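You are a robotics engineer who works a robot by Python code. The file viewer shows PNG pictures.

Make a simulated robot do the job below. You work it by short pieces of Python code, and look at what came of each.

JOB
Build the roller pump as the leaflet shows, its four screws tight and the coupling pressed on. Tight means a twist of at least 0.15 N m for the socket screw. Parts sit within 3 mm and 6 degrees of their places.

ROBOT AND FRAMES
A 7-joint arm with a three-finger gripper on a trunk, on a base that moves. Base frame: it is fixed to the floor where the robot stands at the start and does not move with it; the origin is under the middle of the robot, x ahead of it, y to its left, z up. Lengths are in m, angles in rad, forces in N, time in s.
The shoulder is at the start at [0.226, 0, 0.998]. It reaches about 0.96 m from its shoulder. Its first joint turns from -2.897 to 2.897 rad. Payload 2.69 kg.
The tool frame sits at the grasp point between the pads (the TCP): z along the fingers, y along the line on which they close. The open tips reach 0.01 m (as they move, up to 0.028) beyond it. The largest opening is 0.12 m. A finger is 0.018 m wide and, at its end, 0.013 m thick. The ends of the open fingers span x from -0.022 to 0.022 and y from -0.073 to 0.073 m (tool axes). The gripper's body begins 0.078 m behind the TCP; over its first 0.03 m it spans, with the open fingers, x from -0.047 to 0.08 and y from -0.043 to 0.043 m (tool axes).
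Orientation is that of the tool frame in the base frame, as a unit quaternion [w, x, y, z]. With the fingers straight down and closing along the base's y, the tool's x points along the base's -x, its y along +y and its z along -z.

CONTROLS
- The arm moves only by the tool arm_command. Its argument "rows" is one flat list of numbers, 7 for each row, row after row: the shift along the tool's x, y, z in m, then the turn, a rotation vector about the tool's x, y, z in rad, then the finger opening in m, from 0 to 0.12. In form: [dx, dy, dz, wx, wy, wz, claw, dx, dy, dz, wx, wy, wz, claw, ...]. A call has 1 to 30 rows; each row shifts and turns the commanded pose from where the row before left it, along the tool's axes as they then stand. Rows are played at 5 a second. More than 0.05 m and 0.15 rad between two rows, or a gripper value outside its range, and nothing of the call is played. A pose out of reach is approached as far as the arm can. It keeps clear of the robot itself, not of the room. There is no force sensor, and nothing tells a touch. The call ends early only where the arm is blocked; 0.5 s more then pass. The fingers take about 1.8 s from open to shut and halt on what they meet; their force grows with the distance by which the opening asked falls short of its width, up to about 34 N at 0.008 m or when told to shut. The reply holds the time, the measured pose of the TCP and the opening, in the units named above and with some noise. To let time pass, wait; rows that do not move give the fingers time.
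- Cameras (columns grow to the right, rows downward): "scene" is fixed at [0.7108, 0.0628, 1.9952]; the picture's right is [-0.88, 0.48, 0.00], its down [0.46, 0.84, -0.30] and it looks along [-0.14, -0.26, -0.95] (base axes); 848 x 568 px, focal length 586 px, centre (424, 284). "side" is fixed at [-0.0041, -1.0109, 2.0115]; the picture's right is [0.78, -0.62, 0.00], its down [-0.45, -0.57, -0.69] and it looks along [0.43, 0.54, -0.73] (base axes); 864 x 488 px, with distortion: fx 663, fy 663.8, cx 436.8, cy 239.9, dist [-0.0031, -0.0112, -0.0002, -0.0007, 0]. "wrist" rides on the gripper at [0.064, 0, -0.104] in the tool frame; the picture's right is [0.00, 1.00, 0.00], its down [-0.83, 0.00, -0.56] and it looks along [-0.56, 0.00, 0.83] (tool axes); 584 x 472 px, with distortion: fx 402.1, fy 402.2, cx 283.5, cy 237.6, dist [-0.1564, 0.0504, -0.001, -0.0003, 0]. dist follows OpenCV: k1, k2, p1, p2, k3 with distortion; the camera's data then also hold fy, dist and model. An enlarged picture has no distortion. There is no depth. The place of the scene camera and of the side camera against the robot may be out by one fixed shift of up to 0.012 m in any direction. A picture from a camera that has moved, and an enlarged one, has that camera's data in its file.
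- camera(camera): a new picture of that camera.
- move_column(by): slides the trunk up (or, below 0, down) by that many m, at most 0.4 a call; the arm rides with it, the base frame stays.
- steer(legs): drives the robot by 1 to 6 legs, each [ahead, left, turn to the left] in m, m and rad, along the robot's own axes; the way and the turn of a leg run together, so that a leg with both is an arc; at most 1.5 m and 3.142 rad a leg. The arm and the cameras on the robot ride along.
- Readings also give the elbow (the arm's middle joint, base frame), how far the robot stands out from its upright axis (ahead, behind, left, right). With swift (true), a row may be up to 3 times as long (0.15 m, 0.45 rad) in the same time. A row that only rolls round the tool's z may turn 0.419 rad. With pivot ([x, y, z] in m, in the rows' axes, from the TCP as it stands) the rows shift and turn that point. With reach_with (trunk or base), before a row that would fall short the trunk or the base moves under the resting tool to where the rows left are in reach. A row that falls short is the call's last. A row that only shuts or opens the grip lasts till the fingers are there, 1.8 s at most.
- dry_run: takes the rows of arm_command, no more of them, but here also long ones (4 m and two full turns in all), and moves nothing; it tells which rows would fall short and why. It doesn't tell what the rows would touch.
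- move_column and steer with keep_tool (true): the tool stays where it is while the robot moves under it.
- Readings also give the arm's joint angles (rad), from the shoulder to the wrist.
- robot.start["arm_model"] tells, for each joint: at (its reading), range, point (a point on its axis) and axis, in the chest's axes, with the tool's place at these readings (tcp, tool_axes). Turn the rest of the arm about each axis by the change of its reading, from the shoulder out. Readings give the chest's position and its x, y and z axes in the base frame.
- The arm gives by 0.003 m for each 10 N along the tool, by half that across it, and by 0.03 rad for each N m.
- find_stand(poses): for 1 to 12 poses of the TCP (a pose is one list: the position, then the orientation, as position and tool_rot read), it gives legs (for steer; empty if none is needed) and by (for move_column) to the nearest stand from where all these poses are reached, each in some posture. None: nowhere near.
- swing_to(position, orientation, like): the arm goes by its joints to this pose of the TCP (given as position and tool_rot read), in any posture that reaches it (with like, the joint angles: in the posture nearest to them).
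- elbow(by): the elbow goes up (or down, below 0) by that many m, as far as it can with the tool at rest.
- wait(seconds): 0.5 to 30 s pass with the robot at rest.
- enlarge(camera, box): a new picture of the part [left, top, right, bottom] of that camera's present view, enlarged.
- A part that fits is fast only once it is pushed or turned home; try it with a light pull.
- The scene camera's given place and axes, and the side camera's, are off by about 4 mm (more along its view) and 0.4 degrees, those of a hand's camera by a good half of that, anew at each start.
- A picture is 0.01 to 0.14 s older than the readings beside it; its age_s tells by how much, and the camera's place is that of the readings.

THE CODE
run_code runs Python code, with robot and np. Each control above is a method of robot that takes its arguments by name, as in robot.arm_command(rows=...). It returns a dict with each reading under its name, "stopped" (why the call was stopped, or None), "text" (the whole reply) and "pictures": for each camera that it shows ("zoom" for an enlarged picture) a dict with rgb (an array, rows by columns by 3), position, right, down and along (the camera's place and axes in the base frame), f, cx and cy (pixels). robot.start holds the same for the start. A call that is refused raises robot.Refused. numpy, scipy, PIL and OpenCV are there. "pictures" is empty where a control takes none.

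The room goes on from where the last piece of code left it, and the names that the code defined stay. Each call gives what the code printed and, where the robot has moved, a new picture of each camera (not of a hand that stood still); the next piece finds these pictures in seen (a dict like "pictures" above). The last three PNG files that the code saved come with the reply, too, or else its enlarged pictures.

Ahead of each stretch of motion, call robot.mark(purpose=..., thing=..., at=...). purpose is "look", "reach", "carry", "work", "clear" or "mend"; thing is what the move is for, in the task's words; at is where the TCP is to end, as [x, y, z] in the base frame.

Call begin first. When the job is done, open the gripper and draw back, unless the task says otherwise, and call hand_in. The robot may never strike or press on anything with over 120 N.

Request:
begin()

```text
The code runs in /workdir/runs/start0.
t: 0.0
position: [0.4536, 0.1694, 0.9999]
tool_rot: [0.001, 0.0, 1.0, 0.0]
grip_width: 0.12
joint angles: [0.564, 1.82, -0.913, 2.264, -0.932, 1.873, -1.255]
elbow: [0.5297, -0.1606, 1.1108]
trunk travel left (down, up): [-0.575, 0.038]
robot x, y, heading: [0.0024, 0.0008, 0.002]
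stands out: [0.605, 0.306, 0.306, 0.306]
chest position: [0.126, -0.0001, 0.9988]
chest axes: [[1.0, 0.0, 0.0], [0.0, 1.0, 0.0], [0.0, 0.0, 1.0]]
at 0 s; pictures: scene, wrist, side
```

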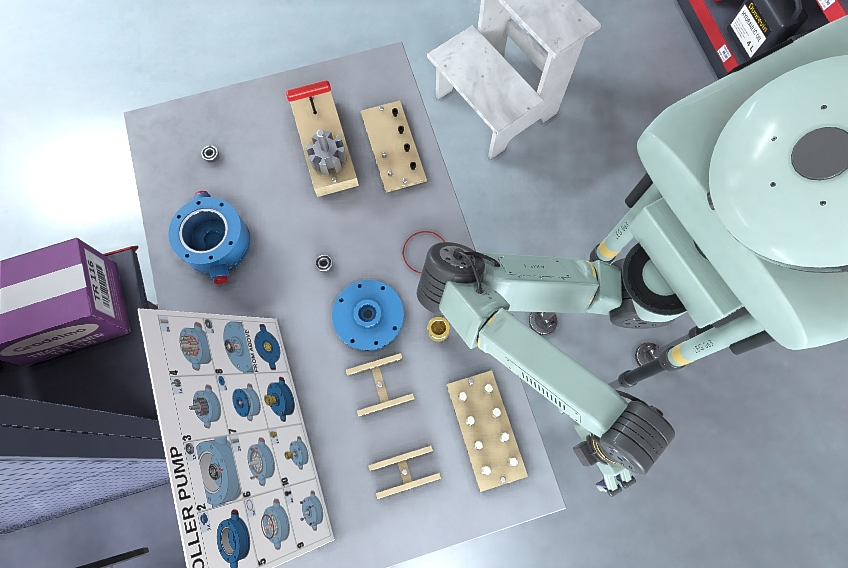

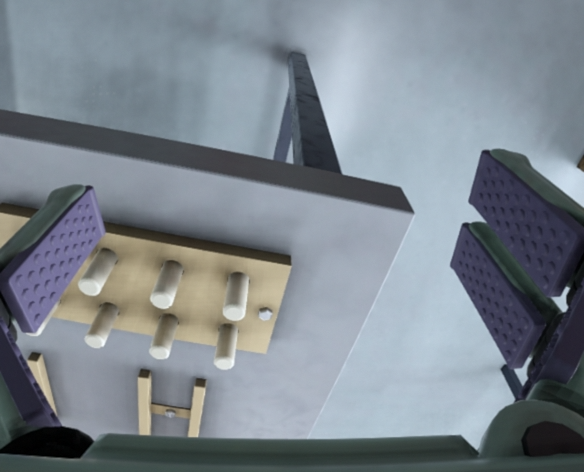

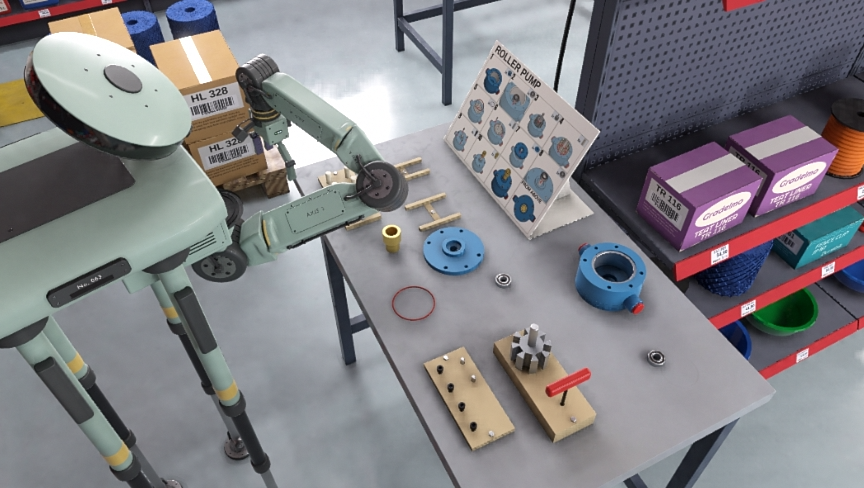

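```python
from PIL import Image
print(robot.start.keys())
print({k:v for k,v in robot.start.items() if k not in('pictures','text')})
for k,p in robot.start['pictures'].items():
    print(k,{a:b for a,b in p.items() if a!='rgb'})
r=robot.enlarge(camera='scene',box=[130,290,350,568])
z=r['pictures']['zoom']
print({a:b for a,b in z.items() if a!='rgb'}, z['rgb'].shape)
Image.fromarray(z['rgb']).rotate(-100,expand=True,resample=Image.BICUBIC).save('a.png')
r=robot.enlarge(camera='side',box=[430,30,610,250])
Image.fromarray(r['pictures']['zoom']['rgb']).save('b.png')
```

```text
dict_keys(['stopped', 'text', 't', 'position', 'tool_rot', 'grip_width', 'joint angles', 'elbow', 'trunk travel left (down, up)', 'robot x, y, heading', 'stands out', 'chest position', 'chest axes', 'pictures', 'arm_model'])
{'stopped': None, 't': 0.0, 'position': [0.4536, 0.1694, 0.9999], 'tool_rot': [0.001, 0.0, 1.0, 0.0], 'grip_width': 0.12, 'joint angles': [0.564, 1.82, -0.913, 2.264, -0.932, 1.873, -1.255], 'elbow': [0.5297, -0.1606, 1.1108], 'trunk travel left (down, up)': [-0.575, 0.038], 'robot x, y, heading': [0.0024, 0.0008, 0.002], 'stands out': [0.605, 0.306, 0.306, 0.306], 'chest position': [0.126, -0.0001, 0.9988], 'chest axes': [[1.0, 0.0, 0.0], [0.0, 1.0, 0.0], [0.0, 0.0, 1.0]], 'arm_model': {'at': [0.56409, 1.8209, -0.91298, 2.26352, -0.93288, 1.87274, -1.25576], 'range': [[-2.86234, 2.86234], [-1.15192, 2.16421], [-2.56563, 2.56563], [0.03491, 2.56563], [-2.86234, 2.86234], [-2.00713, 2.00713], [-3.00197, 3.00197]], 'point': [[0.1, 0.0, 0.1], [0.1, 0.0, 0.0], [0.1884, -0.0559, 0.0267], [0.4052, -0.16, 0.11], [0.4, -0.0526, 0.1644], [0.3276, 0.1696, 0.2373], [0.3276, 0.1696, 0.1673]], 'axis': [[0.0, 0.0, -1.0], [-0.5346, -0.8451, 0.0], [0.8188, -0.518, 0.2476], [-0.4925, -0.412, 0.7666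], [-0.2958, 0.9077, 0.2978], [-0.9508, -0.3097, -0.0003], [0.0002, 0.0005, -1.0]], 'slides': [False, False, False, False, False, False, False], 'tcp': [0.3276, 0.1697, 0.0019], 'tool_axes': [[-1.0, 0.0002, -0.0002], [0.0002, 1.0, 0.0005], [0.0002, 0.0005, -1.0]]}}
scene {'position': array([0.7108, 0.0628, 1.9952]), 'right': array([-0.876 ,  0.4824,  0.    ]), 'down': array([ 0.4607,  0.8366, -0.2965]), 'along': array([-0.143 , -0.2598, -0.955 ]), 'f': 586.1, 'cx': 424.0, 'cy': 284.0, 'age_s': 0.076}
wrist {'position': array([0.3893, 0.1697, 1.104 ]), 'right': array([-0.005 ,  1.    ,  0.0015]), 'down': array([0.8316, 0.0034, 0.5553]), 'along': array([ 0.5553,  0.004 , -0.8316]), 'f': 402.1, 'cx': 283.5, 'cy': 237.6, 'fy': 402.2, 'dist': array([-0.1564,  0.0504, -0.001 , -0.0003,  0.    ]), 'model': 'radial', 'age_s': 0.028}
side {'position': array([-0.0041, -1.0109,  2.0115]), 'right': array([ 0.7813, -0.6242,  0.    ]), 'down': array([-0.4546, -0.569 , -0.6853]), 'along': array([ 0.4278,  0.5354, -0.7282]), 'f': 663.0, 'cx': 436.8, 'cy': 239.9, 'fy': 663.8, 'dist': array([-0.0031, -0.0112, -0.0002, -0.0007,  0.    ]), 'model': 'radial', 'age_s': 0.072}
{'position': array([0.7108, 0.0628, 1.9952]), 'right': array([-0.876 ,  0.4824,  0.    ]), 'down': array([ 0.4607,  0.8366, -0.2965]), 'along': array([-0.143 , -0.2598, -0.955 ]), 'f': 1197.5, 'cx': 799.9, 'cy': -12.3, 'age_s': 0.076} (568, 848, 3)
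at 0 s; pictures: a.png, b.png
```

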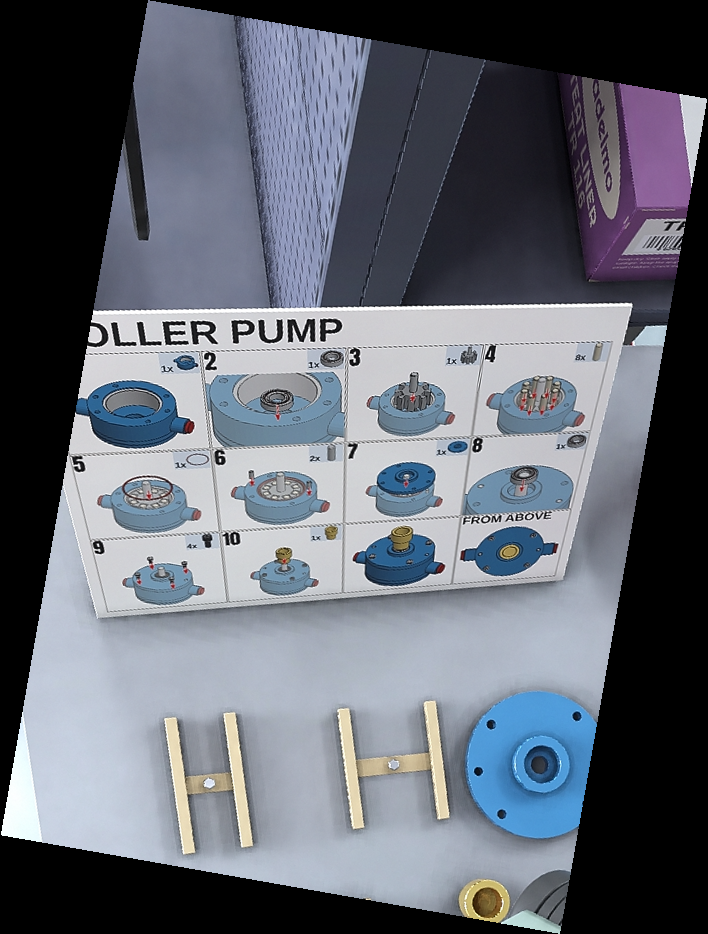

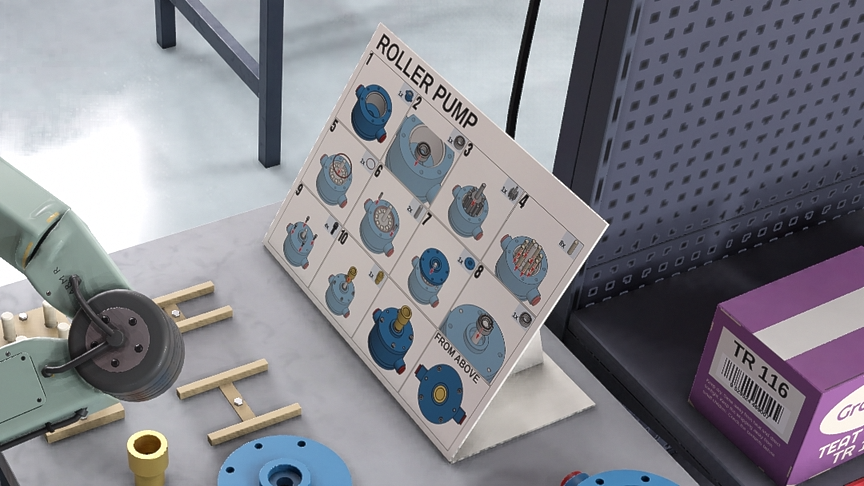

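```python
import cv2
def zoom(cam,box):
    return robot.enlarge(camera=cam,box=[int(round(b)) for b in box])['pictures']['zoom']
def ray(p,u,v):
    x=(u-p['cx'])/p['f']; y=(v-p['cy'])/p.get('fy',p['f'])
    if 'dist' in p and p['dist'] is not None:
        K=np.array([[p['f'],0,p['cx']],[0,p.get('fy',p['f']),p['cy']],[0,0,1]])
        q=cv2.undistortPointsIter(np.array([[[u,v]]],float),K,np.array(p['dist']),None,None,(cv2.TERM_CRITERIA_COUNT|cv2.TERM_CRITERIA_EPS,50,1e-9))[0,0]; x,y=q
    d=np.array(p['right'])*x+np.array(p['down'])*y+np.array(p['along'])
    return np.array(p['position'],float),d/np.linalg.norm(d)
def proj(p,X):
    X=np.atleast_2d(np.array(X,float))-np.array(p['position'])
    c=np.stack([X@np.array(p['right']),X@np.array(p['down']),X@np.array(p['along'])],1)
    x=c[:,0]/c[:,2]; y=c[:,1]/c[:,2]
    if 'dist' in p and p['dist'] is not None:
        k1,k2,p1,p2,k3=p['dist']; r2=x*x+y*y; s=1+k1*r2+k2*r2**2+k3*r2**3
        x,y=x*s+2*p1*x*y+p2*(r2+2*x*x), y*s+p1*(r2+2*y*y)+2*p2*x*y
    return np.stack([x*p['f']+p['cx'],y*p.get('fy',p['f'])+p['cy']],1)
def onz(p,u,v,z):
    o,d=ray(p,u,v); return o+d*(z-o[2])/d[2]
def tri(obs):
    A=np.zeros((3,3));b=np.zeros(3);rs=[]
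    for p,u,v in obs:
        o,d=ray(p,u,v); M=np.eye(3)-np.outer(d,d); A+=M;b+=M@o; rs.append((o,M))
    X=np.linalg.solve(A,b); return X,[float(np.linalg.norm(M@(X-o))) for o,M in rs]
def save(p,name): Image.fromarray(p['rgb'] if isinstance(p,dict) else p).save(name)
S0=robot.start['pictures']['scene']; D0=robot.start['pictures']['side']
for i,b in enumerate([[150,305,300,405],[165,385,315,485],[180,468,330,568]]):
    z=zoom('scene',b)
    Image.fromarray(z['rgb']).rotate(-103,expand=True,resample=Image.BICUBIC).save(f'l{i}.png')
```

```text
at 0 s; pictures: l0.png, l1.png, l2.png
```

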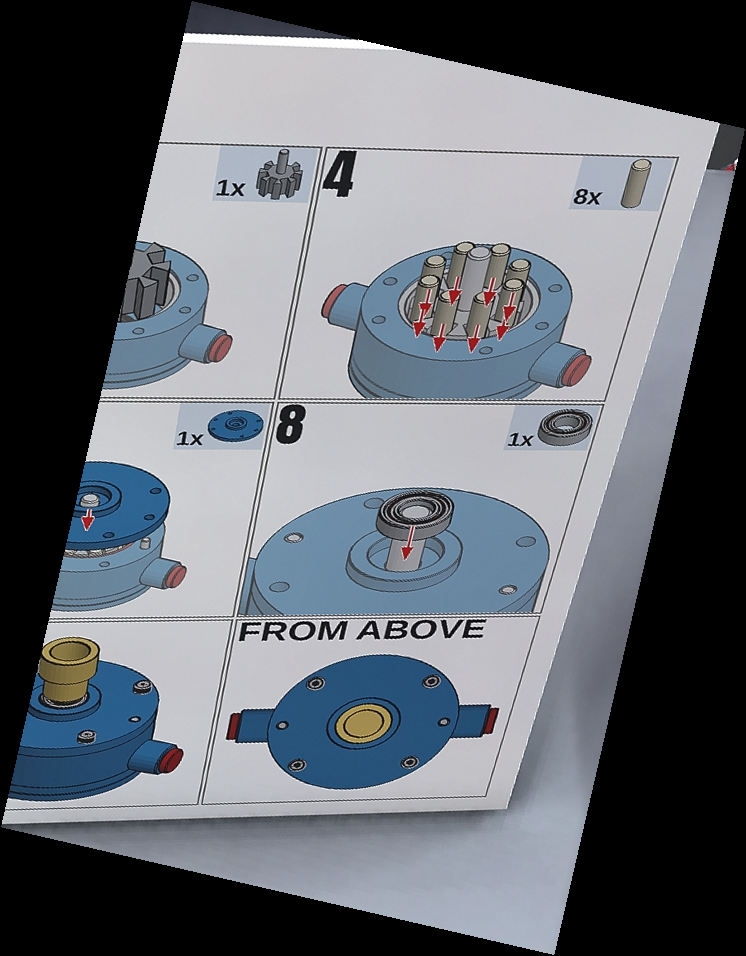

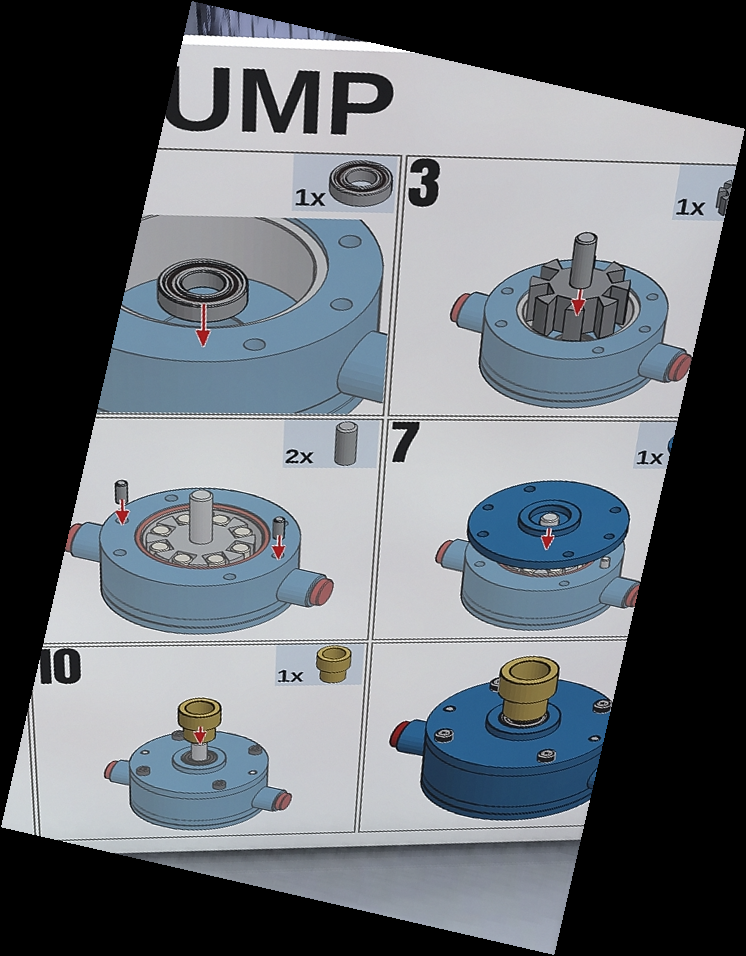

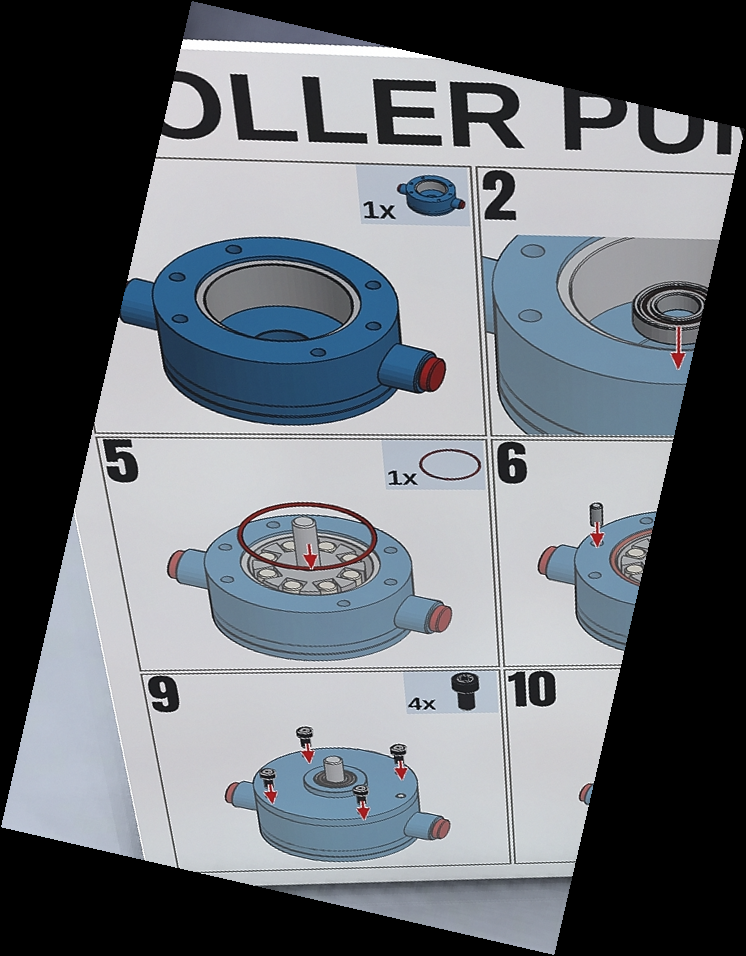

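```python
save(zoom('scene',[140,135,290,295]),'a.png')
save(zoom('scene',[270,70,440,205]),'b.png')
save(zoom('scene',[300,225,480,360]),'c.png')
```

```text
at 0 s; pictures: a.png, b.png, c.png
```

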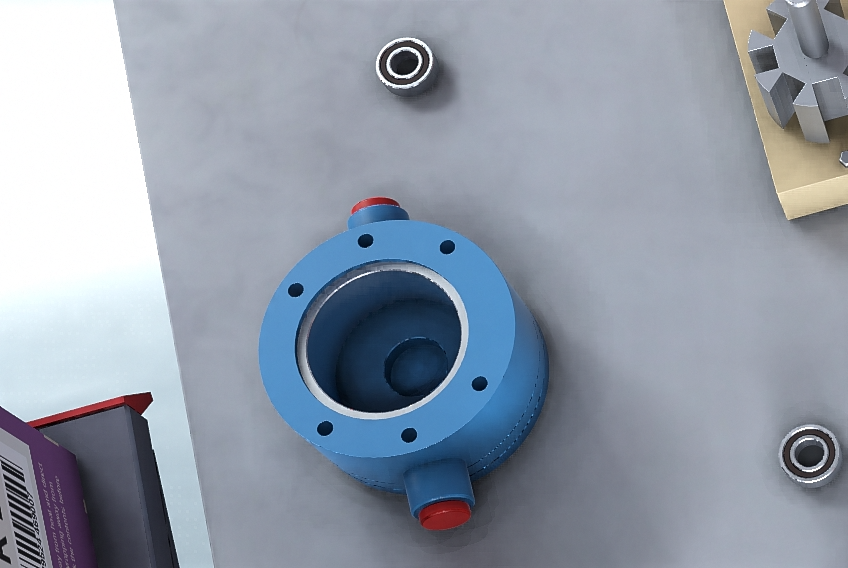

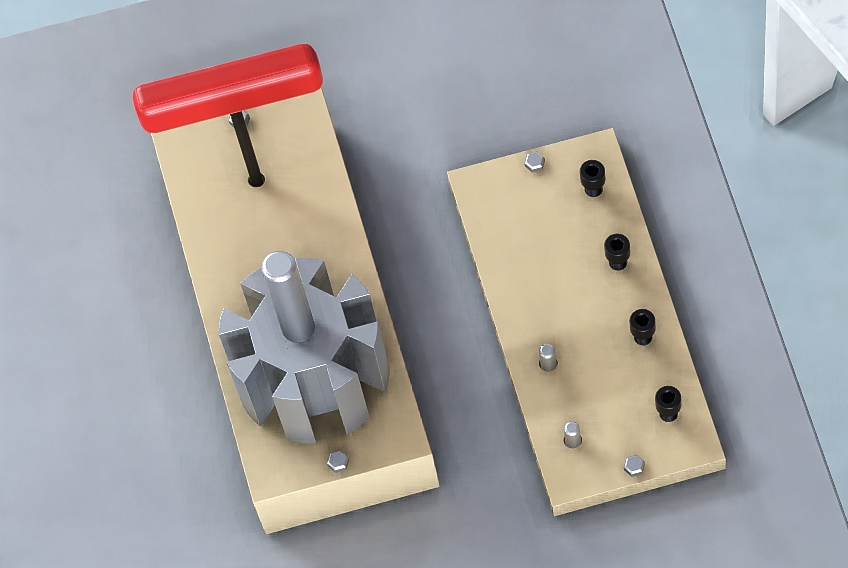

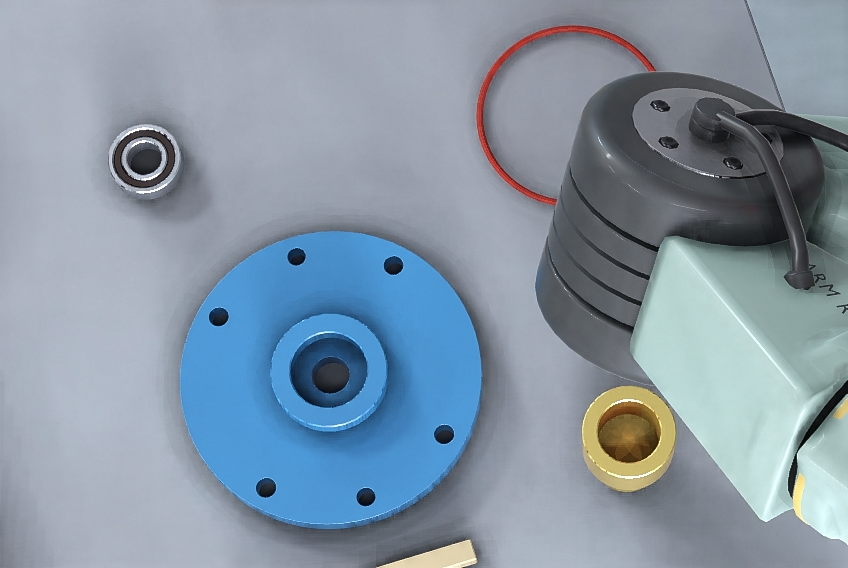

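```python
save(zoom('side',[555,230,685,320]),'a.png')
save(zoom('side',[410,315,610,455]),'b.png')
save(zoom('side',[370,205,530,325]),'c.png')
```

```text
at 0 s; pictures: a.png, b.png, c.png
```

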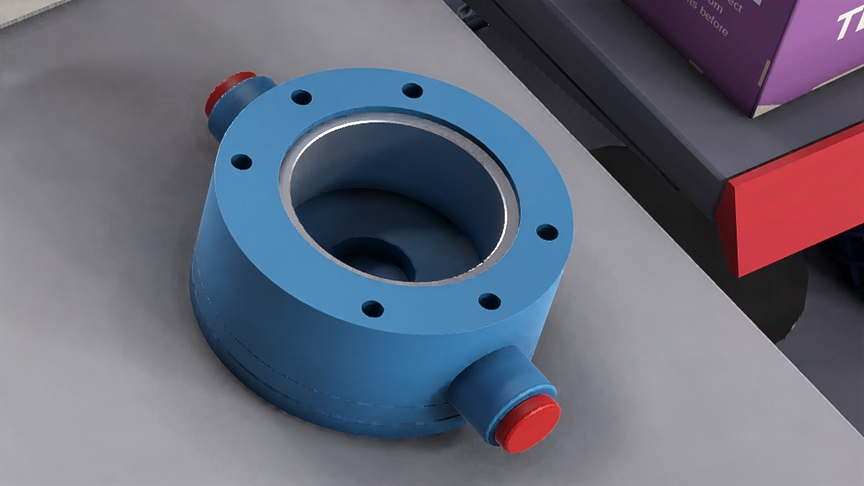

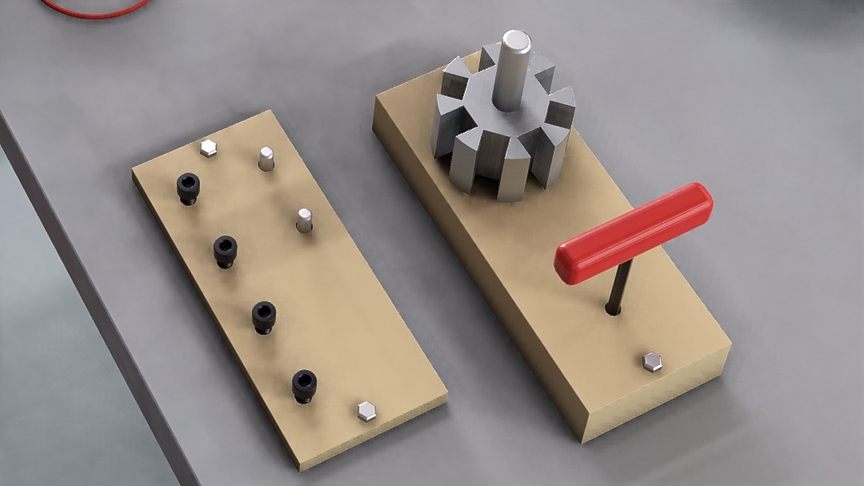

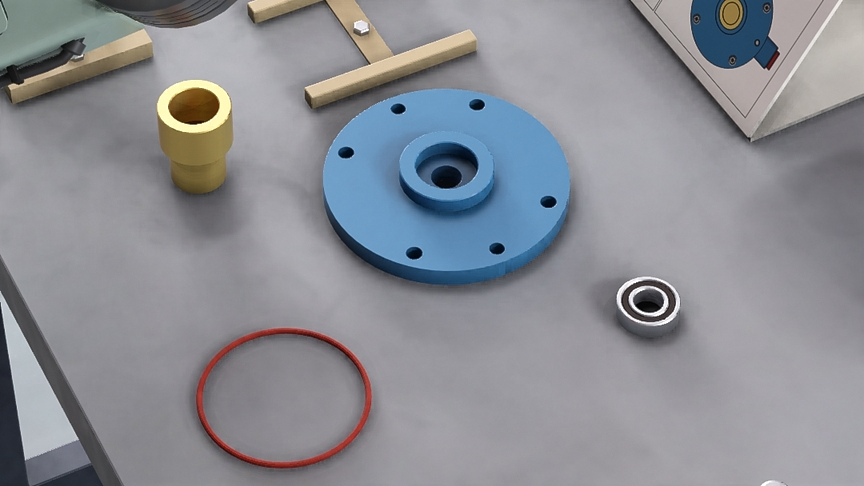

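```python
np.set_printoptions(precision=4,suppress=True,linewidth=160)
sA=zoom('scene',[140,135,290,295]); sB=zoom('scene',[270,70,440,205]); sC=zoom('scene',[300,225,480,360])
dA=zoom('side',[555,230,685,320]); dB=zoom('side',[410,315,610,455]); dC=zoom('side',[370,205,530,325])
def T(name,a,ua,b,ub):
    X,r=tri([(a,*ua),(b,*ub)]); print(name,X,np.round(r,4)); return X
H=[T('h%d'%i,sA,a,dA,b) for i,(a,b) in enumerate([((365.5,241),(489.5,301)),((447.5,247),(372.5,309)),((479.5,383.5),(241.5,162)),((409,435),(301,97)),((325,428.5),(412.5,90.5)),((295.5,290),(547,232.5))])]
C=[T('c%d'%i,sC,a,dC,b) for i,(a,b) in enumerate([((296.5,256.5),(497,248.5)),((393.5,265.5),(414,253)),((444,434),(346,152.5)),((366,496.5),(398,108.5)),((266,487.5),(477,104.5)),((219,316.5),(548.5,202))])]
T('brgA',sC,(144,156),dC,(648,300))
T('coup',sC,(629,432),dC,(194,106))
T('rotor top',sB,(279,266),dB,(516,41))
for a,b in [((592,172),(305,379)),((617,245),(264,311)),((642,320),(225,245)),((668,397),(188,182))]: T('screw',sB,a,dB,b)
for a,b in [((547,351),(305,214)),((572,428),(266,152))]: T('dowel',sB,a,dB,b)
T('keyhole',sB,(256,180),dB,(613,309))
T('blockc',sB,(432,455),dB,(376,95))
T('blockc bottom',sB,(438,487),dB,(373,129))
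T('plate c',sB,(724,459),dB,(132,169))
T('plate c',sB,(612,128),dB,(299,463))
T('plate c',sB,(447,172),dB,(447,392))
T('table c',S0,(124,113),D0,(776,392))
H=np.array(H);C=np.array(C)
print(H.mean(0),np.linalg.norm(H-H.mean(0),axis=1),np.degrees(np.arctan2(*(H-H.mean(0))[:,1::-1].T)))
print(C.mean(0),np.linalg.norm(C-C.mean(0),axis=1),np.degrees(np.arctan2(*(C-C.mean(0))[:,1::-1].T)))
save(zoom('scene',[435,360,545,500]),'a.png')
save(zoom('scene',[560,420,680,510]),'b.png')
save(zoom('side',[220,80,360,210]),'c.png')
```

```text
h0 [ 0.8585 -0.5806  0.9444] [0.0024 0.0024]
h1 [ 0.8202 -0.5553  0.9446] [0.0025 0.0025]
h2 [ 0.8368 -0.4724  0.9447] [0.0024 0.0024]
h3 [ 0.8816 -0.4633  0.9448] [0.0024 0.0024]
h4 [ 0.9199 -0.4888  0.9444] [0.0022 0.0022]
h5 [ 0.9034 -0.5718  0.9442] [0.0025 0.0025]
c0 [ 0.6564 -0.2933  0.8921] [0.0026 0.0026]
c1 [ 0.6186 -0.2674  0.8922] [0.0027 0.0027]
c2 [ 0.6358 -0.1849  0.8925] [0.0026 0.0026]
c3 [ 0.6806 -0.1764  0.8927] [0.0025 0.0025]
c4 [ 0.7185 -0.2021  0.8924] [0.0024 0.0024]
c5 [ 0.7013 -0.2848  0.8919] [0.0024 0.0024]
brgA [ 0.6968 -0.3724  0.892 ] [0.0029 0.0029]
coup [ 0.5669 -0.1366  0.9359] [0.0027 0.0027]
rotor top [ 0.5889 -0.5616  1.0125] [0.003 0.003]
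screw [ 0.4129 -0.6008  0.9077] [0.0031 0.0031]
screw [ 0.4217 -0.5573  0.9078] [0.0032 0.0032]
screw [ 0.4309 -0.5135  0.908 ] [0.0033 0.0033]
screw [ 0.4401 -0.4697  0.908 ] [0.0032 0.0032]
dowel [ 0.4796 -0.5237  0.9032] [0.003 0.003]
dowel [ 0.4886 -0.4796  0.9036] [0.0032 0.0032]
keyhole [ 0.5653 -0.6744  0.9138] [0.0033 0.0033]
blockc [ 0.5575 -0.4944  0.9142] [0.0028 0.0028]
blockc bottom [ 0.558  -0.4948  0.8798] [0.003 0.003]
plate c [ 0.4277 -0.4346  0.8905] [0.0033 0.0033]
plate c [ 0.3864 -0.6288  0.8912] [0.0038 0.0038]
plate c [ 0.4735 -0.647   0.8906] [0.0036 0.0036]
table c [ 0.9293 -0.9039  0.874 ] [0.0027 0.0027]
[ 0.8701 -0.522   0.9445] [0.0597 0.0599 0.0598 0.0598 0.0599 0.0599] [-101.1299 -146.2724  123.8496   78.8853   33.7324  -56.2134]
[ 0.6685 -0.2348  0.8923] [0.0597 0.0596 0.0597 0.0597 0.0598 0.0597] [-101.72   -146.823   123.2485   78.3523   33.2287  -56.7771]
at 0 s; pictures: a.png, b.png, c.png
```

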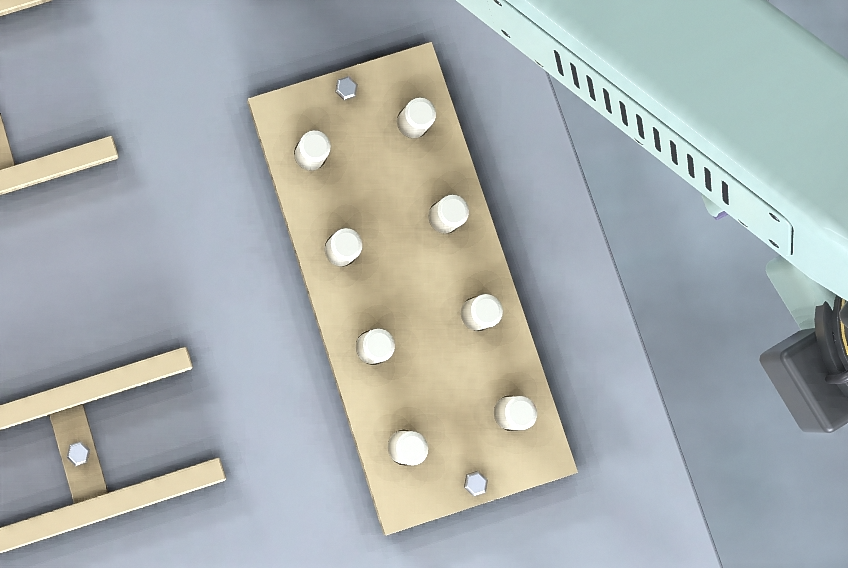

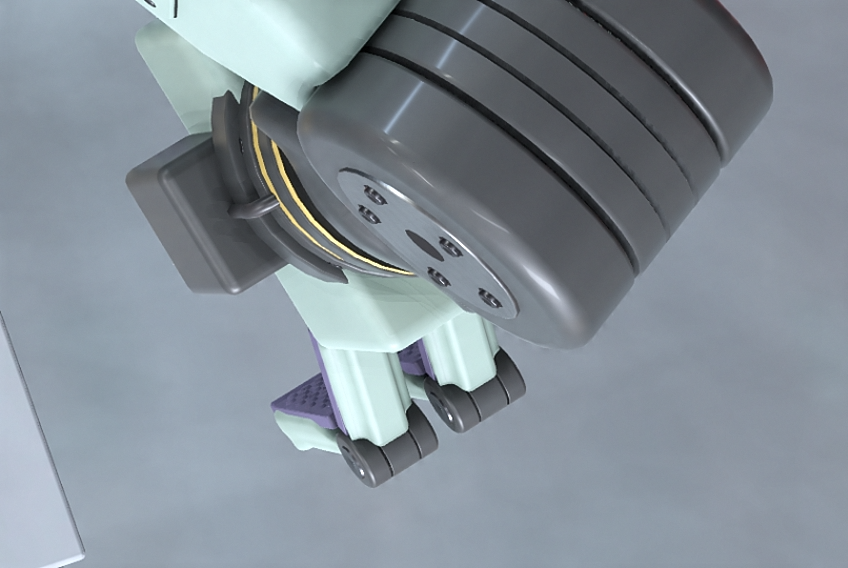

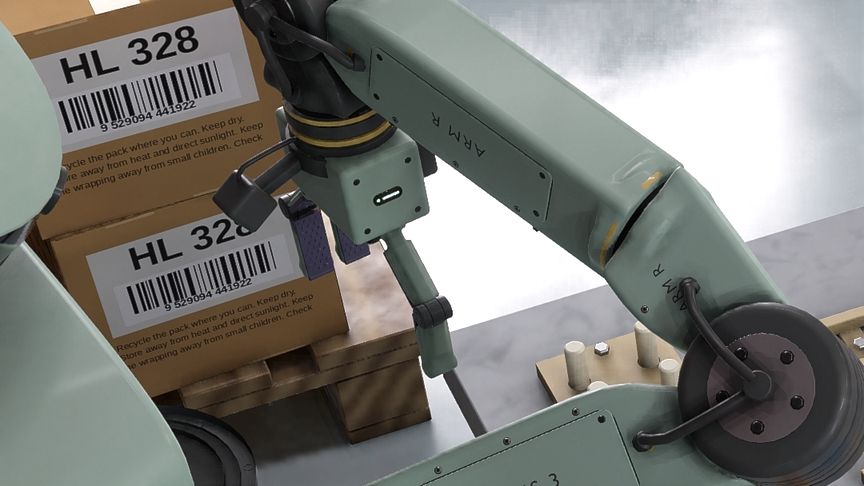

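```python
from scipy.optimize import least_squares
from scipy.spatial.transform import Rotation as Rot
from scipy import ndimage as ndi
TH=np.radians(-11.5); U=np.array([np.cos(TH),np.sin(TH),0]); V=np.array([-np.sin(TH),np.cos(TH),0])
def uv(X): X=np.array(X); return np.array([X[...,:2]@U[:2],X[...,:2]@V[:2]]).T
for n,px in [('c1',(565,508)),('c2',(402,42)),('c3',(124,113))]:
    X=onz(S0,*px,0.88); print(n,X,uv(X))
for n,px,z in [('stool foot',(490,157),0),('stool foot2',(543,120),0),('stool foot',(438,98),0),('stool step',(495,130),0.22),('stool step',(545,98),0.22),('wheel',(543,322),0.05),('wheel',(648,353),0.05)]:
    X=onz(S0,*px,z); print(n,X,uv(X))
for n,px in [('leaf',(333,540)),('leaf',(277,317))]:
    X=onz(S0,*px,0.885); print(n,X,uv(X))
X,r=tri([(S0,138,309),(D0,599,131)]);print('leaf top',X,uv(X),r)
for n,px in [('leg',(349,362)),('wheel',(236,447)),('wheel',(172,484))]:
    X=onz(D0,*px,0.0); print(n,X,uv(X))
def ortho(p,c,z,half,n=800,grid=0.01,ax=None):
    # top view: right = -V (robot's right), up = U
    a,b=(-V,U) if ax is None else ax
    s=(np.arange(n)-(n-1)/2)*2*half/n
    A,B=np.meshgrid(s,-s)
    P=np.array([c[0],c[1],z])+A[...,None]*a+B[...,None]*b
    q=proj(p,P.reshape(-1,3)).reshape(n,n,2).astype(np.float32)
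    im=cv2.remap(p['rgb'],q[...,0],q[...,1],cv2.INTER_CUBIC).copy()
    if grid:
        k=int(half/grid)
        for i in range(-k,k+1):
            t=int(round((n-1)/2+i*grid*n/2/half))
            for j in range(-k,k+1):
                t2=int(round((n-1)/2+j*grid*n/2/half))
                cv2.drawMarker(im,(t,t2),(255,255,0) if (i or j) else (255,0,0),cv2.MARKER_CROSS,5 if (i or j) else 15,1)
    return im
def zat(cam,X,k=6,p=None):
    p=p or {'scene':S0,'side':D0}[cam]
    u,v=proj(p,X)[0]; h,w=p['rgb'].shape[:2]; bw,bh=w/k,h/k
    l=min(max(u-bw/2,0),w-bw); t=min(max(v-bh/2,0),h-bh)
    return zoom(cam,[l,t,l+bw,t+bh])
HC=H.mean(0); CC=C.mean(0)
hs=zat('scene',HC-[0,0,0.02]); hd=zat('side',HC-[0,0,0.02])
save(hs,'a.png'); save(hd,'b.png'); save(ortho(hs,HC,HC[2],0.08),'c.png')
```

```text
c1 [0.5253 0.2465 0.88  ] [0.4656 0.3463]
c2 [ 0.3085 -0.7721  0.88  ] [ 0.4563 -0.6951]
c3 [ 0.9303 -0.9013  0.88  ] [ 1.0914 -0.6977]
stool foot [-0.0541 -0.8035  0.    ] [ 0.1072 -0.7981]
stool foot2 [-0.3183 -0.8431  0.    ] [-0.1438 -0.8897]
stool foot [-0.0079 -1.1279  0.    ] [ 0.2171 -1.1068]
stool step [-0.0384 -0.7897  0.22  ] [ 0.1198 -0.7815]
stool step [-0.2585 -0.815   0.22  ] [-0.0908 -0.8502]
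wheel [ 0.1298 -0.1521  0.05  ] [ 0.1575 -0.1231]
wheel [-0.1215  0.1081  0.05  ] [-0.1406  0.0817]
leaf [0.9096 0.0942 0.885 ] [0.8726 0.2737]
leaf [ 0.8281 -0.3185  0.885 ] [ 0.8749 -0.147 ]
leaf top [ 0.9766 -0.3402  1.1435] [ 1.0248 -0.1386] [0.00212315377107604, 0.002123153771076153]
leg [0.5627 0.1979 0.    ] [0.512  0.3061]
wheel [0.1009 0.1565 0.    ] [0.0676 0.1735]
wheel [-0.1108  0.1693  0.    ] [-0.1423  0.1438]
at 0 s; pictures: a.png, b.png, c.png
```

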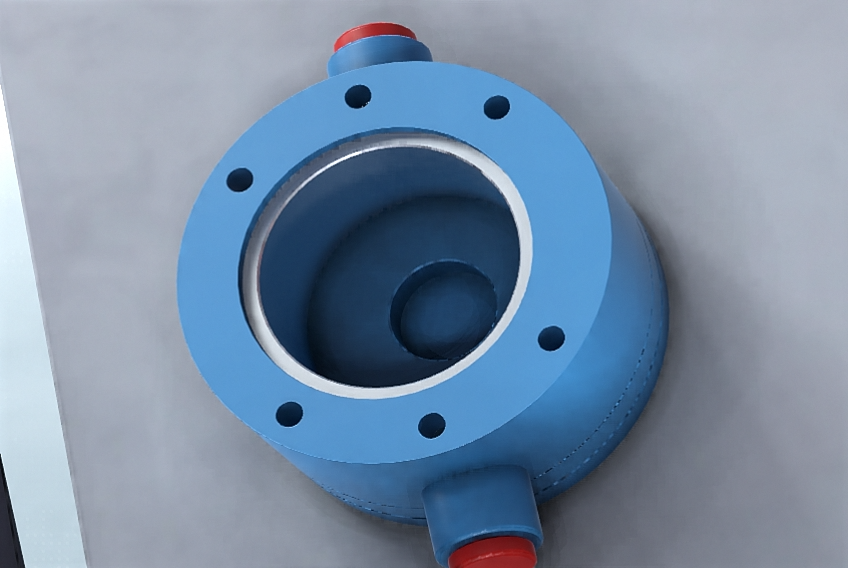

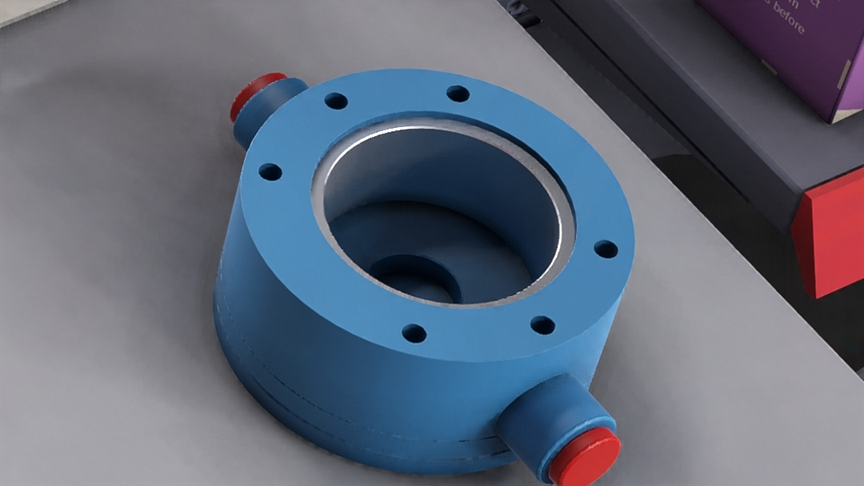

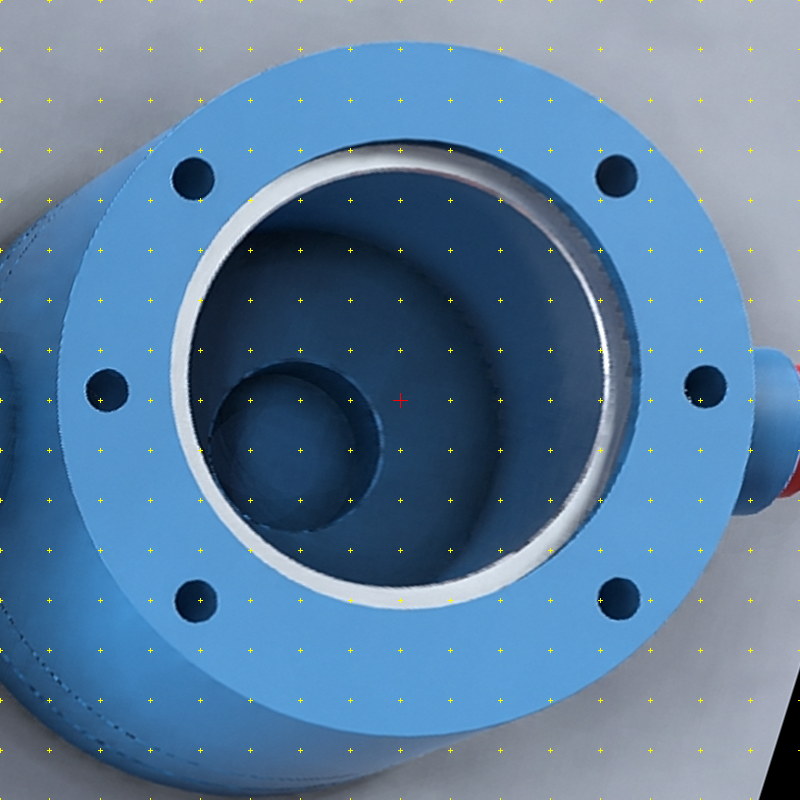

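```python
def circ(c,r,ang,R=None):
    P=np.stack([r*np.cos(ang),r*np.sin(ang),0*ang],1)
    if R is not None: P=P@R.T
    return np.array(c)+P
def edges(p,c,r,a0=0,a1=360,n=90,w=5,sig=0.8,pol=0,chan=None,R=None):
    ang=np.radians(np.linspace(a0,a1,n,endpoint=(a1-a0)<360))
    q=proj(p,circ(c,r,ang,R)); q2=proj(p,circ(c,r,ang+1e-3,R)); qo=proj(p,circ(c,r*1.01,ang,R))
    t=q2-q; nrm=np.stack([t[:,1],-t[:,0]],1); nrm/=np.linalg.norm(nrm,axis=1)[:,None]
    nrm*=np.sign(np.sum(nrm*(qo-q),1))[:,None]
    img=p['rgb'].astype(np.float32)
    if chan is not None: img=(img@np.array(chan,np.float32))[...,None]
    img=cv2.GaussianBlur(img,(0,0),sig).reshape(img.shape)
    s=np.arange(-w,w+0.01,0.25)
    pts=q[:,None,:]+s[None,:,None]*nrm[:,None,:]
    val=np.stack([ndi.map_coordinates(img[...,k],[pts[...,1],pts[...,0]],order=1,mode='nearest') for k in range(img.shape[2])],-1)
    g=ndi.gaussian_filter1d(val,2,axis=1,order=1)
    m=np.linalg.norm(g,axis=2) if pol==0 else pol*g.mean(2)
    i=m.argmax(1); ok=(i>1)&(i<len(s)-2)&(m.max(1)>0.3)
    h,wd=img.shape[:2]; ok&=(q[:,0]>w)&(q[:,0]<wd-w)&(q[:,1]>w)&(q[:,1]<h-w)
    return pts[np.arange(n),i][ok]
def rays(p,q):
    q=np.array(q,float).reshape(-1,2)
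    if 'dist' in p and p['dist'] is not None:
        K=np.array([[p['f'],0,p['cx']],[0,p.get('fy',p['f']),p['cy']],[0,0,1]])
        xy=cv2.undistortPointsIter(q[:,None,:],K,np.array(p['dist']),None,None,(3,50,1e-9))[:,0]
    else: xy=np.stack([(q[:,0]-p['cx'])/p['f'],(q[:,1]-p['cy'])/p.get('fy',p['f'])],1)
    d=xy[:,:1]*np.array(p['right'])+xy[:,1:]*np.array(p['down'])+np.array(p['along'])
    return d/np.linalg.norm(d,axis=1)[:,None]
def onzs(p,q,z):
    d=rays(p,q); o=np.array(p['position']); return o+d*((z-o[2])/d[:,2])[:,None]
def fitc(views,c,r,fix='',ws=(6,3),show=None,**kw):
    # views: list of p or (p,dict); horizontal circle
    x=np.array([*c,r],float); free=[i for i,k in enumerate('xyzr') if k not in fix]
    vs=[(v,{}) if isinstance(v,dict) else v for v in views]
    for w in ws:
        E=[edges(p,x[:3],x[3],**{**kw,'w':w,**o}) for p,o in vs]
        def res(y):
            xx=x.copy(); xx[free]=y
            return np.concatenate([(np.linalg.norm(onzs(p,e,xx[2])[:,:2]-xx[:2],axis=1)-xx[3])*1000 for (p,_),e in zip(vs,E) if len(e)])
        s=least_squares(res,x[free],loss='cauchy',f_scale=0.15,x_scale=1e-3); x[free]=s.x
    fitc.E=E; fitc.err=float(np.median(np.abs(s.fun)))
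    return x
def draw(p,circles=(),pts=(),img=None,col=(0,255,0)):
    im=(p['rgb'] if img is None else img).copy()
    for x in circles:
        q=proj(p,circ(x[:3],x[3],np.linspace(0,2*np.pi,60)))
        for a in q: cv2.circle(im,(int(round(a[0]*16)),int(round(a[1]*16))),10,col,-1,cv2.LINE_AA,4)
    for X in pts:
        a=proj(p,X)[0] if len(X)==3 else X
        cv2.drawMarker(im,(int(round(a[0])),int(round(a[1]))),(255,0,255),cv2.MARKER_CROSS,9,1)
    return im
CORR={'scene':(np.zeros(3),np.zeros(3)),'side':(np.zeros(3),np.zeros(3))}
def fixcam(p,cam,corr=None):
    dp,dr=corr or CORR[cam]; q=dict(p); raw=p.get('raw') or {k:np.array(p[k],float) for k in('position','right','down','along')}
    q['raw']=raw; q['cam']=cam
    M=np.stack([raw['right'],raw['down'],raw['along']],1); u_,_,v_=np.linalg.svd(M); M=Rot.from_rotvec(dr).as_matrix()@u_@v_
    q['position']=raw['position']+dp; q['right'],q['down'],q['along']=M.T
    return q
# hole centres in each camera, each fitted on its own
cs=zat('scene',CC); cd=zat('side',CC)
OBS=[]
for grp,ps,pd in [(H,hs,hd),(C,cs,cd)]:
    for X in grp:
        o=[]
        for p in (ps,pd):
            off=np.array([0,0,0.]); 
            # start from the darkest blob near the projection
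            u,v=proj(p,X)[0]; g=cv2.GaussianBlur(p['rgb'][...,2].astype(np.float32),(0,0),6)
            u0,v0=int(u),int(v); sub=g[v0-16:v0+17,u0-16:u0+17]; j,i=np.unravel_index(sub.argmin(),sub.shape)
            X0=onz(p,u0-16+i,v0-16+j,X[2])
            x=fitc([p],X0,0.0042,fix='z',ws=(6,3),pol=1,n=40); o.append(proj(p,x[:3])[0]); print(np.round(x*1000,2),round(fitc.err,3),end=' | ')
        print(); OBS.append((ps,o[0],pd,o[1]))
```

```text
[ 860.53 -582.66  944.4     4.23] 0.036 | [ 855.77 -579.78  944.4     4.2 ] 0.059 | 
[ 822.39 -557.16  944.57    4.25] 0.036 | [ 817.63 -554.3   944.57    4.21] 0.039 | 
[ 838.73 -474.09  944.74    4.26] 0.038 | [ 834.31 -471.34  944.74    4.2 ] 0.052 | 
[ 883.58 -465.04  944.84    4.26] 0.036 | [ 879.12 -462.58  944.84    4.18] 0.04 | 
[ 921.7  -490.58  944.41    4.24] 0.032 | [ 917.42 -487.96  944.41    4.18] 0.063 | 
[ 905.37 -573.75  944.16    4.25] 0.03 | [ 900.85 -570.85  944.16    4.21] 0.037 | 
[ 658.57 -294.89  892.13    4.2 ] 0.044 | [ 653.89 -291.91  892.13    4.22] 0.041 | 
[ 620.84 -269.21  892.2     4.5 ] 0.035 | [ 616.15 -266.05  892.2     4.51] 0.042 | 
[ 638.   -186.43  892.52    4.48] 0.036 | [ 633.41 -183.46  892.52    4.52] 0.038 | 
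[ 682.85 -177.81  892.74    4.2 ] 0.026 | [ 678.25 -175.18  892.74    4.19] 0.044 | 
[ 720.59 -203.55  892.42    4.51] 0.028 | [ 716.12 -200.84  892.42    4.51] 0.051 | 
[ 703.49 -286.38  891.95    4.51] 0.029 | [ 698.95 -283.39  891.95    4.52] 0.043 |
at 0 s; pictures: 024_zoom.png, 025_zoom.png
```

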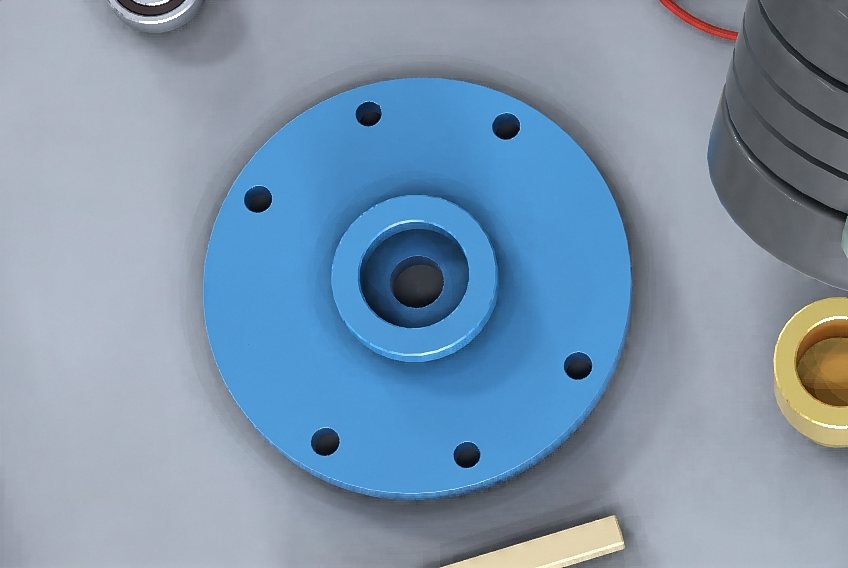

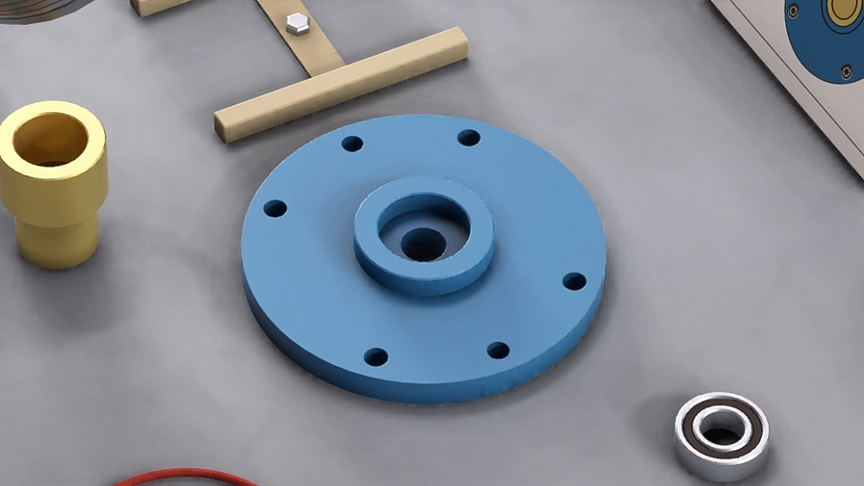

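```python
HA=np.radians([-90,-135,135,90,45,-45])
def holes(x): return np.array(x[:3])+0.06*np.stack([np.cos(HA+x[3]),np.sin(HA+x[3]),0*HA],1)
extra=[(sB,a,dB,b) for a,b in [((592,172),(305,379)),((617,245),(264,311)),((642,320),(225,245)),((668,397),(188,182)),((432,455),(376,95)),((724,459),(132,169)),((612,128),(299,463)),((447,172),(447,392)),((279,266),(516,41))]]
def res(y):
    cs_=(y[0:3],y[3:6]); cd_=(y[6:9],y[9:12]); P=np.vstack([holes(y[12:16]),holes(y[16:20])]); r=[]
    for X,(a,ua,b,ub) in zip(P,OBS):
        r+=list((proj(fixcam(a,'scene',cs_),X)[0]-ua)/0.2)+list((proj(fixcam(b,'side',cd_),X)[0]-ub)/0.2)
    zs=[]
    for a,ua,b,ub in extra:
        X,e=tri([(fixcam(a,'scene',cs_),*ua),(fixcam(b,'side',cd_),*ub)]); r.append(e[0]/0.0003); zs.append(X[2])
    r+=list((np.array(zs[:4])-np.mean(zs[:4]))/0.0004)+list((np.array(zs[5:8])-np.mean(zs[5:8]))/0.0004)
    r+=list(y[0:3]/0.003)+list(y[3:6]/0.004)+list(y[6:9]/0.003)+list(y[9:12]/0.004)
    return np.array(r)
s=least_squares(res,np.r_[np.zeros(12),HC,TH,CC,TH],x_scale=1e-3)
print(s.x[:12],s.x[12:16],s.x[16:20],np.degrees(s.x[[15,19]]),np.round(s.fun,1))
CORR['scene']=(s.x[0:3],s.x[3:6]); CORR['side']=(s.x[6:9],s.x[9:12])
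HX=s.x[12:16].copy(); CX=s.x[16:20].copy()
S0=fixcam(S0,'scene'); D0=fixcam(D0,'side')
_zat=zat
def zat(cam,X,k=6):
    return fixcam(_zat(cam,X,k),cam)
hs,cs=fixcam(hs,'scene'),fixcam(cs,'scene'); hd,cd=fixcam(hd,'side'),fixcam(cd,'side')
def rep(n,x,ref=None):
    print(n,np.round(x*1000,2),'err',round(fitc.err,3), '' if ref is None else ('rel uvz',np.round(1000*np.r_[uv(x[:3]-ref[:3]),x[2]-ref[2]],2))); return x
h=HX[:3]
o=[rep('outer',fitc([hs,hd],h,0.07),h), rep('groove',fitc([hs,hd],h+0.003*U,0.047,ws=(4,2)),h), rep('bore',fitc([hs,hd],h+0.003*U-[0,0,0.003],0.042,pol=1,ws=(5,3)),h),
 rep('floor',fitc([(hs,dict(a0=-100,a1=0)),(hd,dict(a0=0,a1=90))],h+0.003*U-[0,0,0.044],0.042,fix='xyr',ws=(12,4),sig=1.5),h),
 rep('seat',fitc([(hs,dict(a0=-200,a1=0)),(hd,dict(a0=0,a1=90))],h-[0,0,0.044],0.0177,ws=(8,4),sig=1.2),h)]
save(draw(hs,o),'a.png'); save(draw(hd,o),'b.png')
c=CX[:3]
o2=[rep('cover',fitc([cs,cd],c,0.07),c),rep('boss',fitc([cs,cd],c+[0,0,0.009],0.026),c),rep('boss in',fitc([cs,cd],c+[0,0,0.009],0.0177),c),rep('shaft hole',fitc([cs,cd],c+[0,0,0.0],0.0085),c)]
save(draw(cd,o2),'c.png')
```

```text
[-0.0009  0.0012  0.0015  0.0024 -0.0019 -0.003   0.0009 -0.0012 -0.0015 -0.0017 -0.0012 -0.0003] [ 0.8721 -0.5231  0.9406 -0.1984] [ 0.6709 -0.2342  0.8867 -0.2074] [-11.3703 -11.8848] [ 0.7 -0.2 -0.1  0.2 -0.5 -0.2  0.3 -0.2 -0.6  0.5 -0.1  0.4  0.1  0.3 -0.3  0.1  0.  -0.2 -0.4 -0.3 -0.1 -0.3  0.2 -0.2 -0.4  0.2  0.2 -0.   0.2  0.2 -0.2
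  0.2  0.  -0.1 -0.1 -0.2 -0.1 -0.2 -0.1  0.2  0.  -0.   0.4 -0.1  0.5 -0.   0.2 -0.3  1.   0.5  0.   0.2  0.9  0.3  1.   0.7  0.3 -0.1 -0.2  0.3  0.  -1.4
  1.1  0.3 -0.3  0.4  0.5  0.6 -0.5 -0.8  0.3 -0.4 -0.5 -0.4 -0.3 -0.1]
outer [ 872.04 -522.99  940.37   69.83] err 0.086 ('rel uvz', array([-0.09,  0.11, -0.22]))
groove [ 875.   -523.65  940.28   47.2 ] err 0.073 ('rel uvz', array([ 2.95,  0.05, -0.31]))
bore [ 875.   -523.63  936.42   41.95] err 0.089 ('rel uvz', array([ 2.94,  0.07, -4.18]))
floor [ 875.05 -523.71  896.44   42.  ] err 0.136 ('rel uvz', array([  3.  ,   0.  , -44.15]))
seat [ 872.06 -523.03  894.79   17.82] err 0.022 ('rel uvz', array([ -0.06,   0.07, -45.8 ]))
cover [ 670.86 -234.05  886.44   69.96] err 0.087 ('rel uvz', array([-0.01,  0.1 , -0.27]))
boss [ 670.85 -234.04  895.93   26.92] err 0.104 ('rel uvz', array([-0.02,  0.11,  9.23]))
boss in [ 670.81 -234.08  896.01   17.72] err 0.082 ('rel uvz', array([-0.06,  0.06,  9.3 ]))
shaft hole [ 670.78 -234.12  886.51    8.7 ] err 0.076 ('rel uvz', array([-0.07,  0.02, -0.19]))
at 0 s; pictures: a.png, b.png, c.png
```

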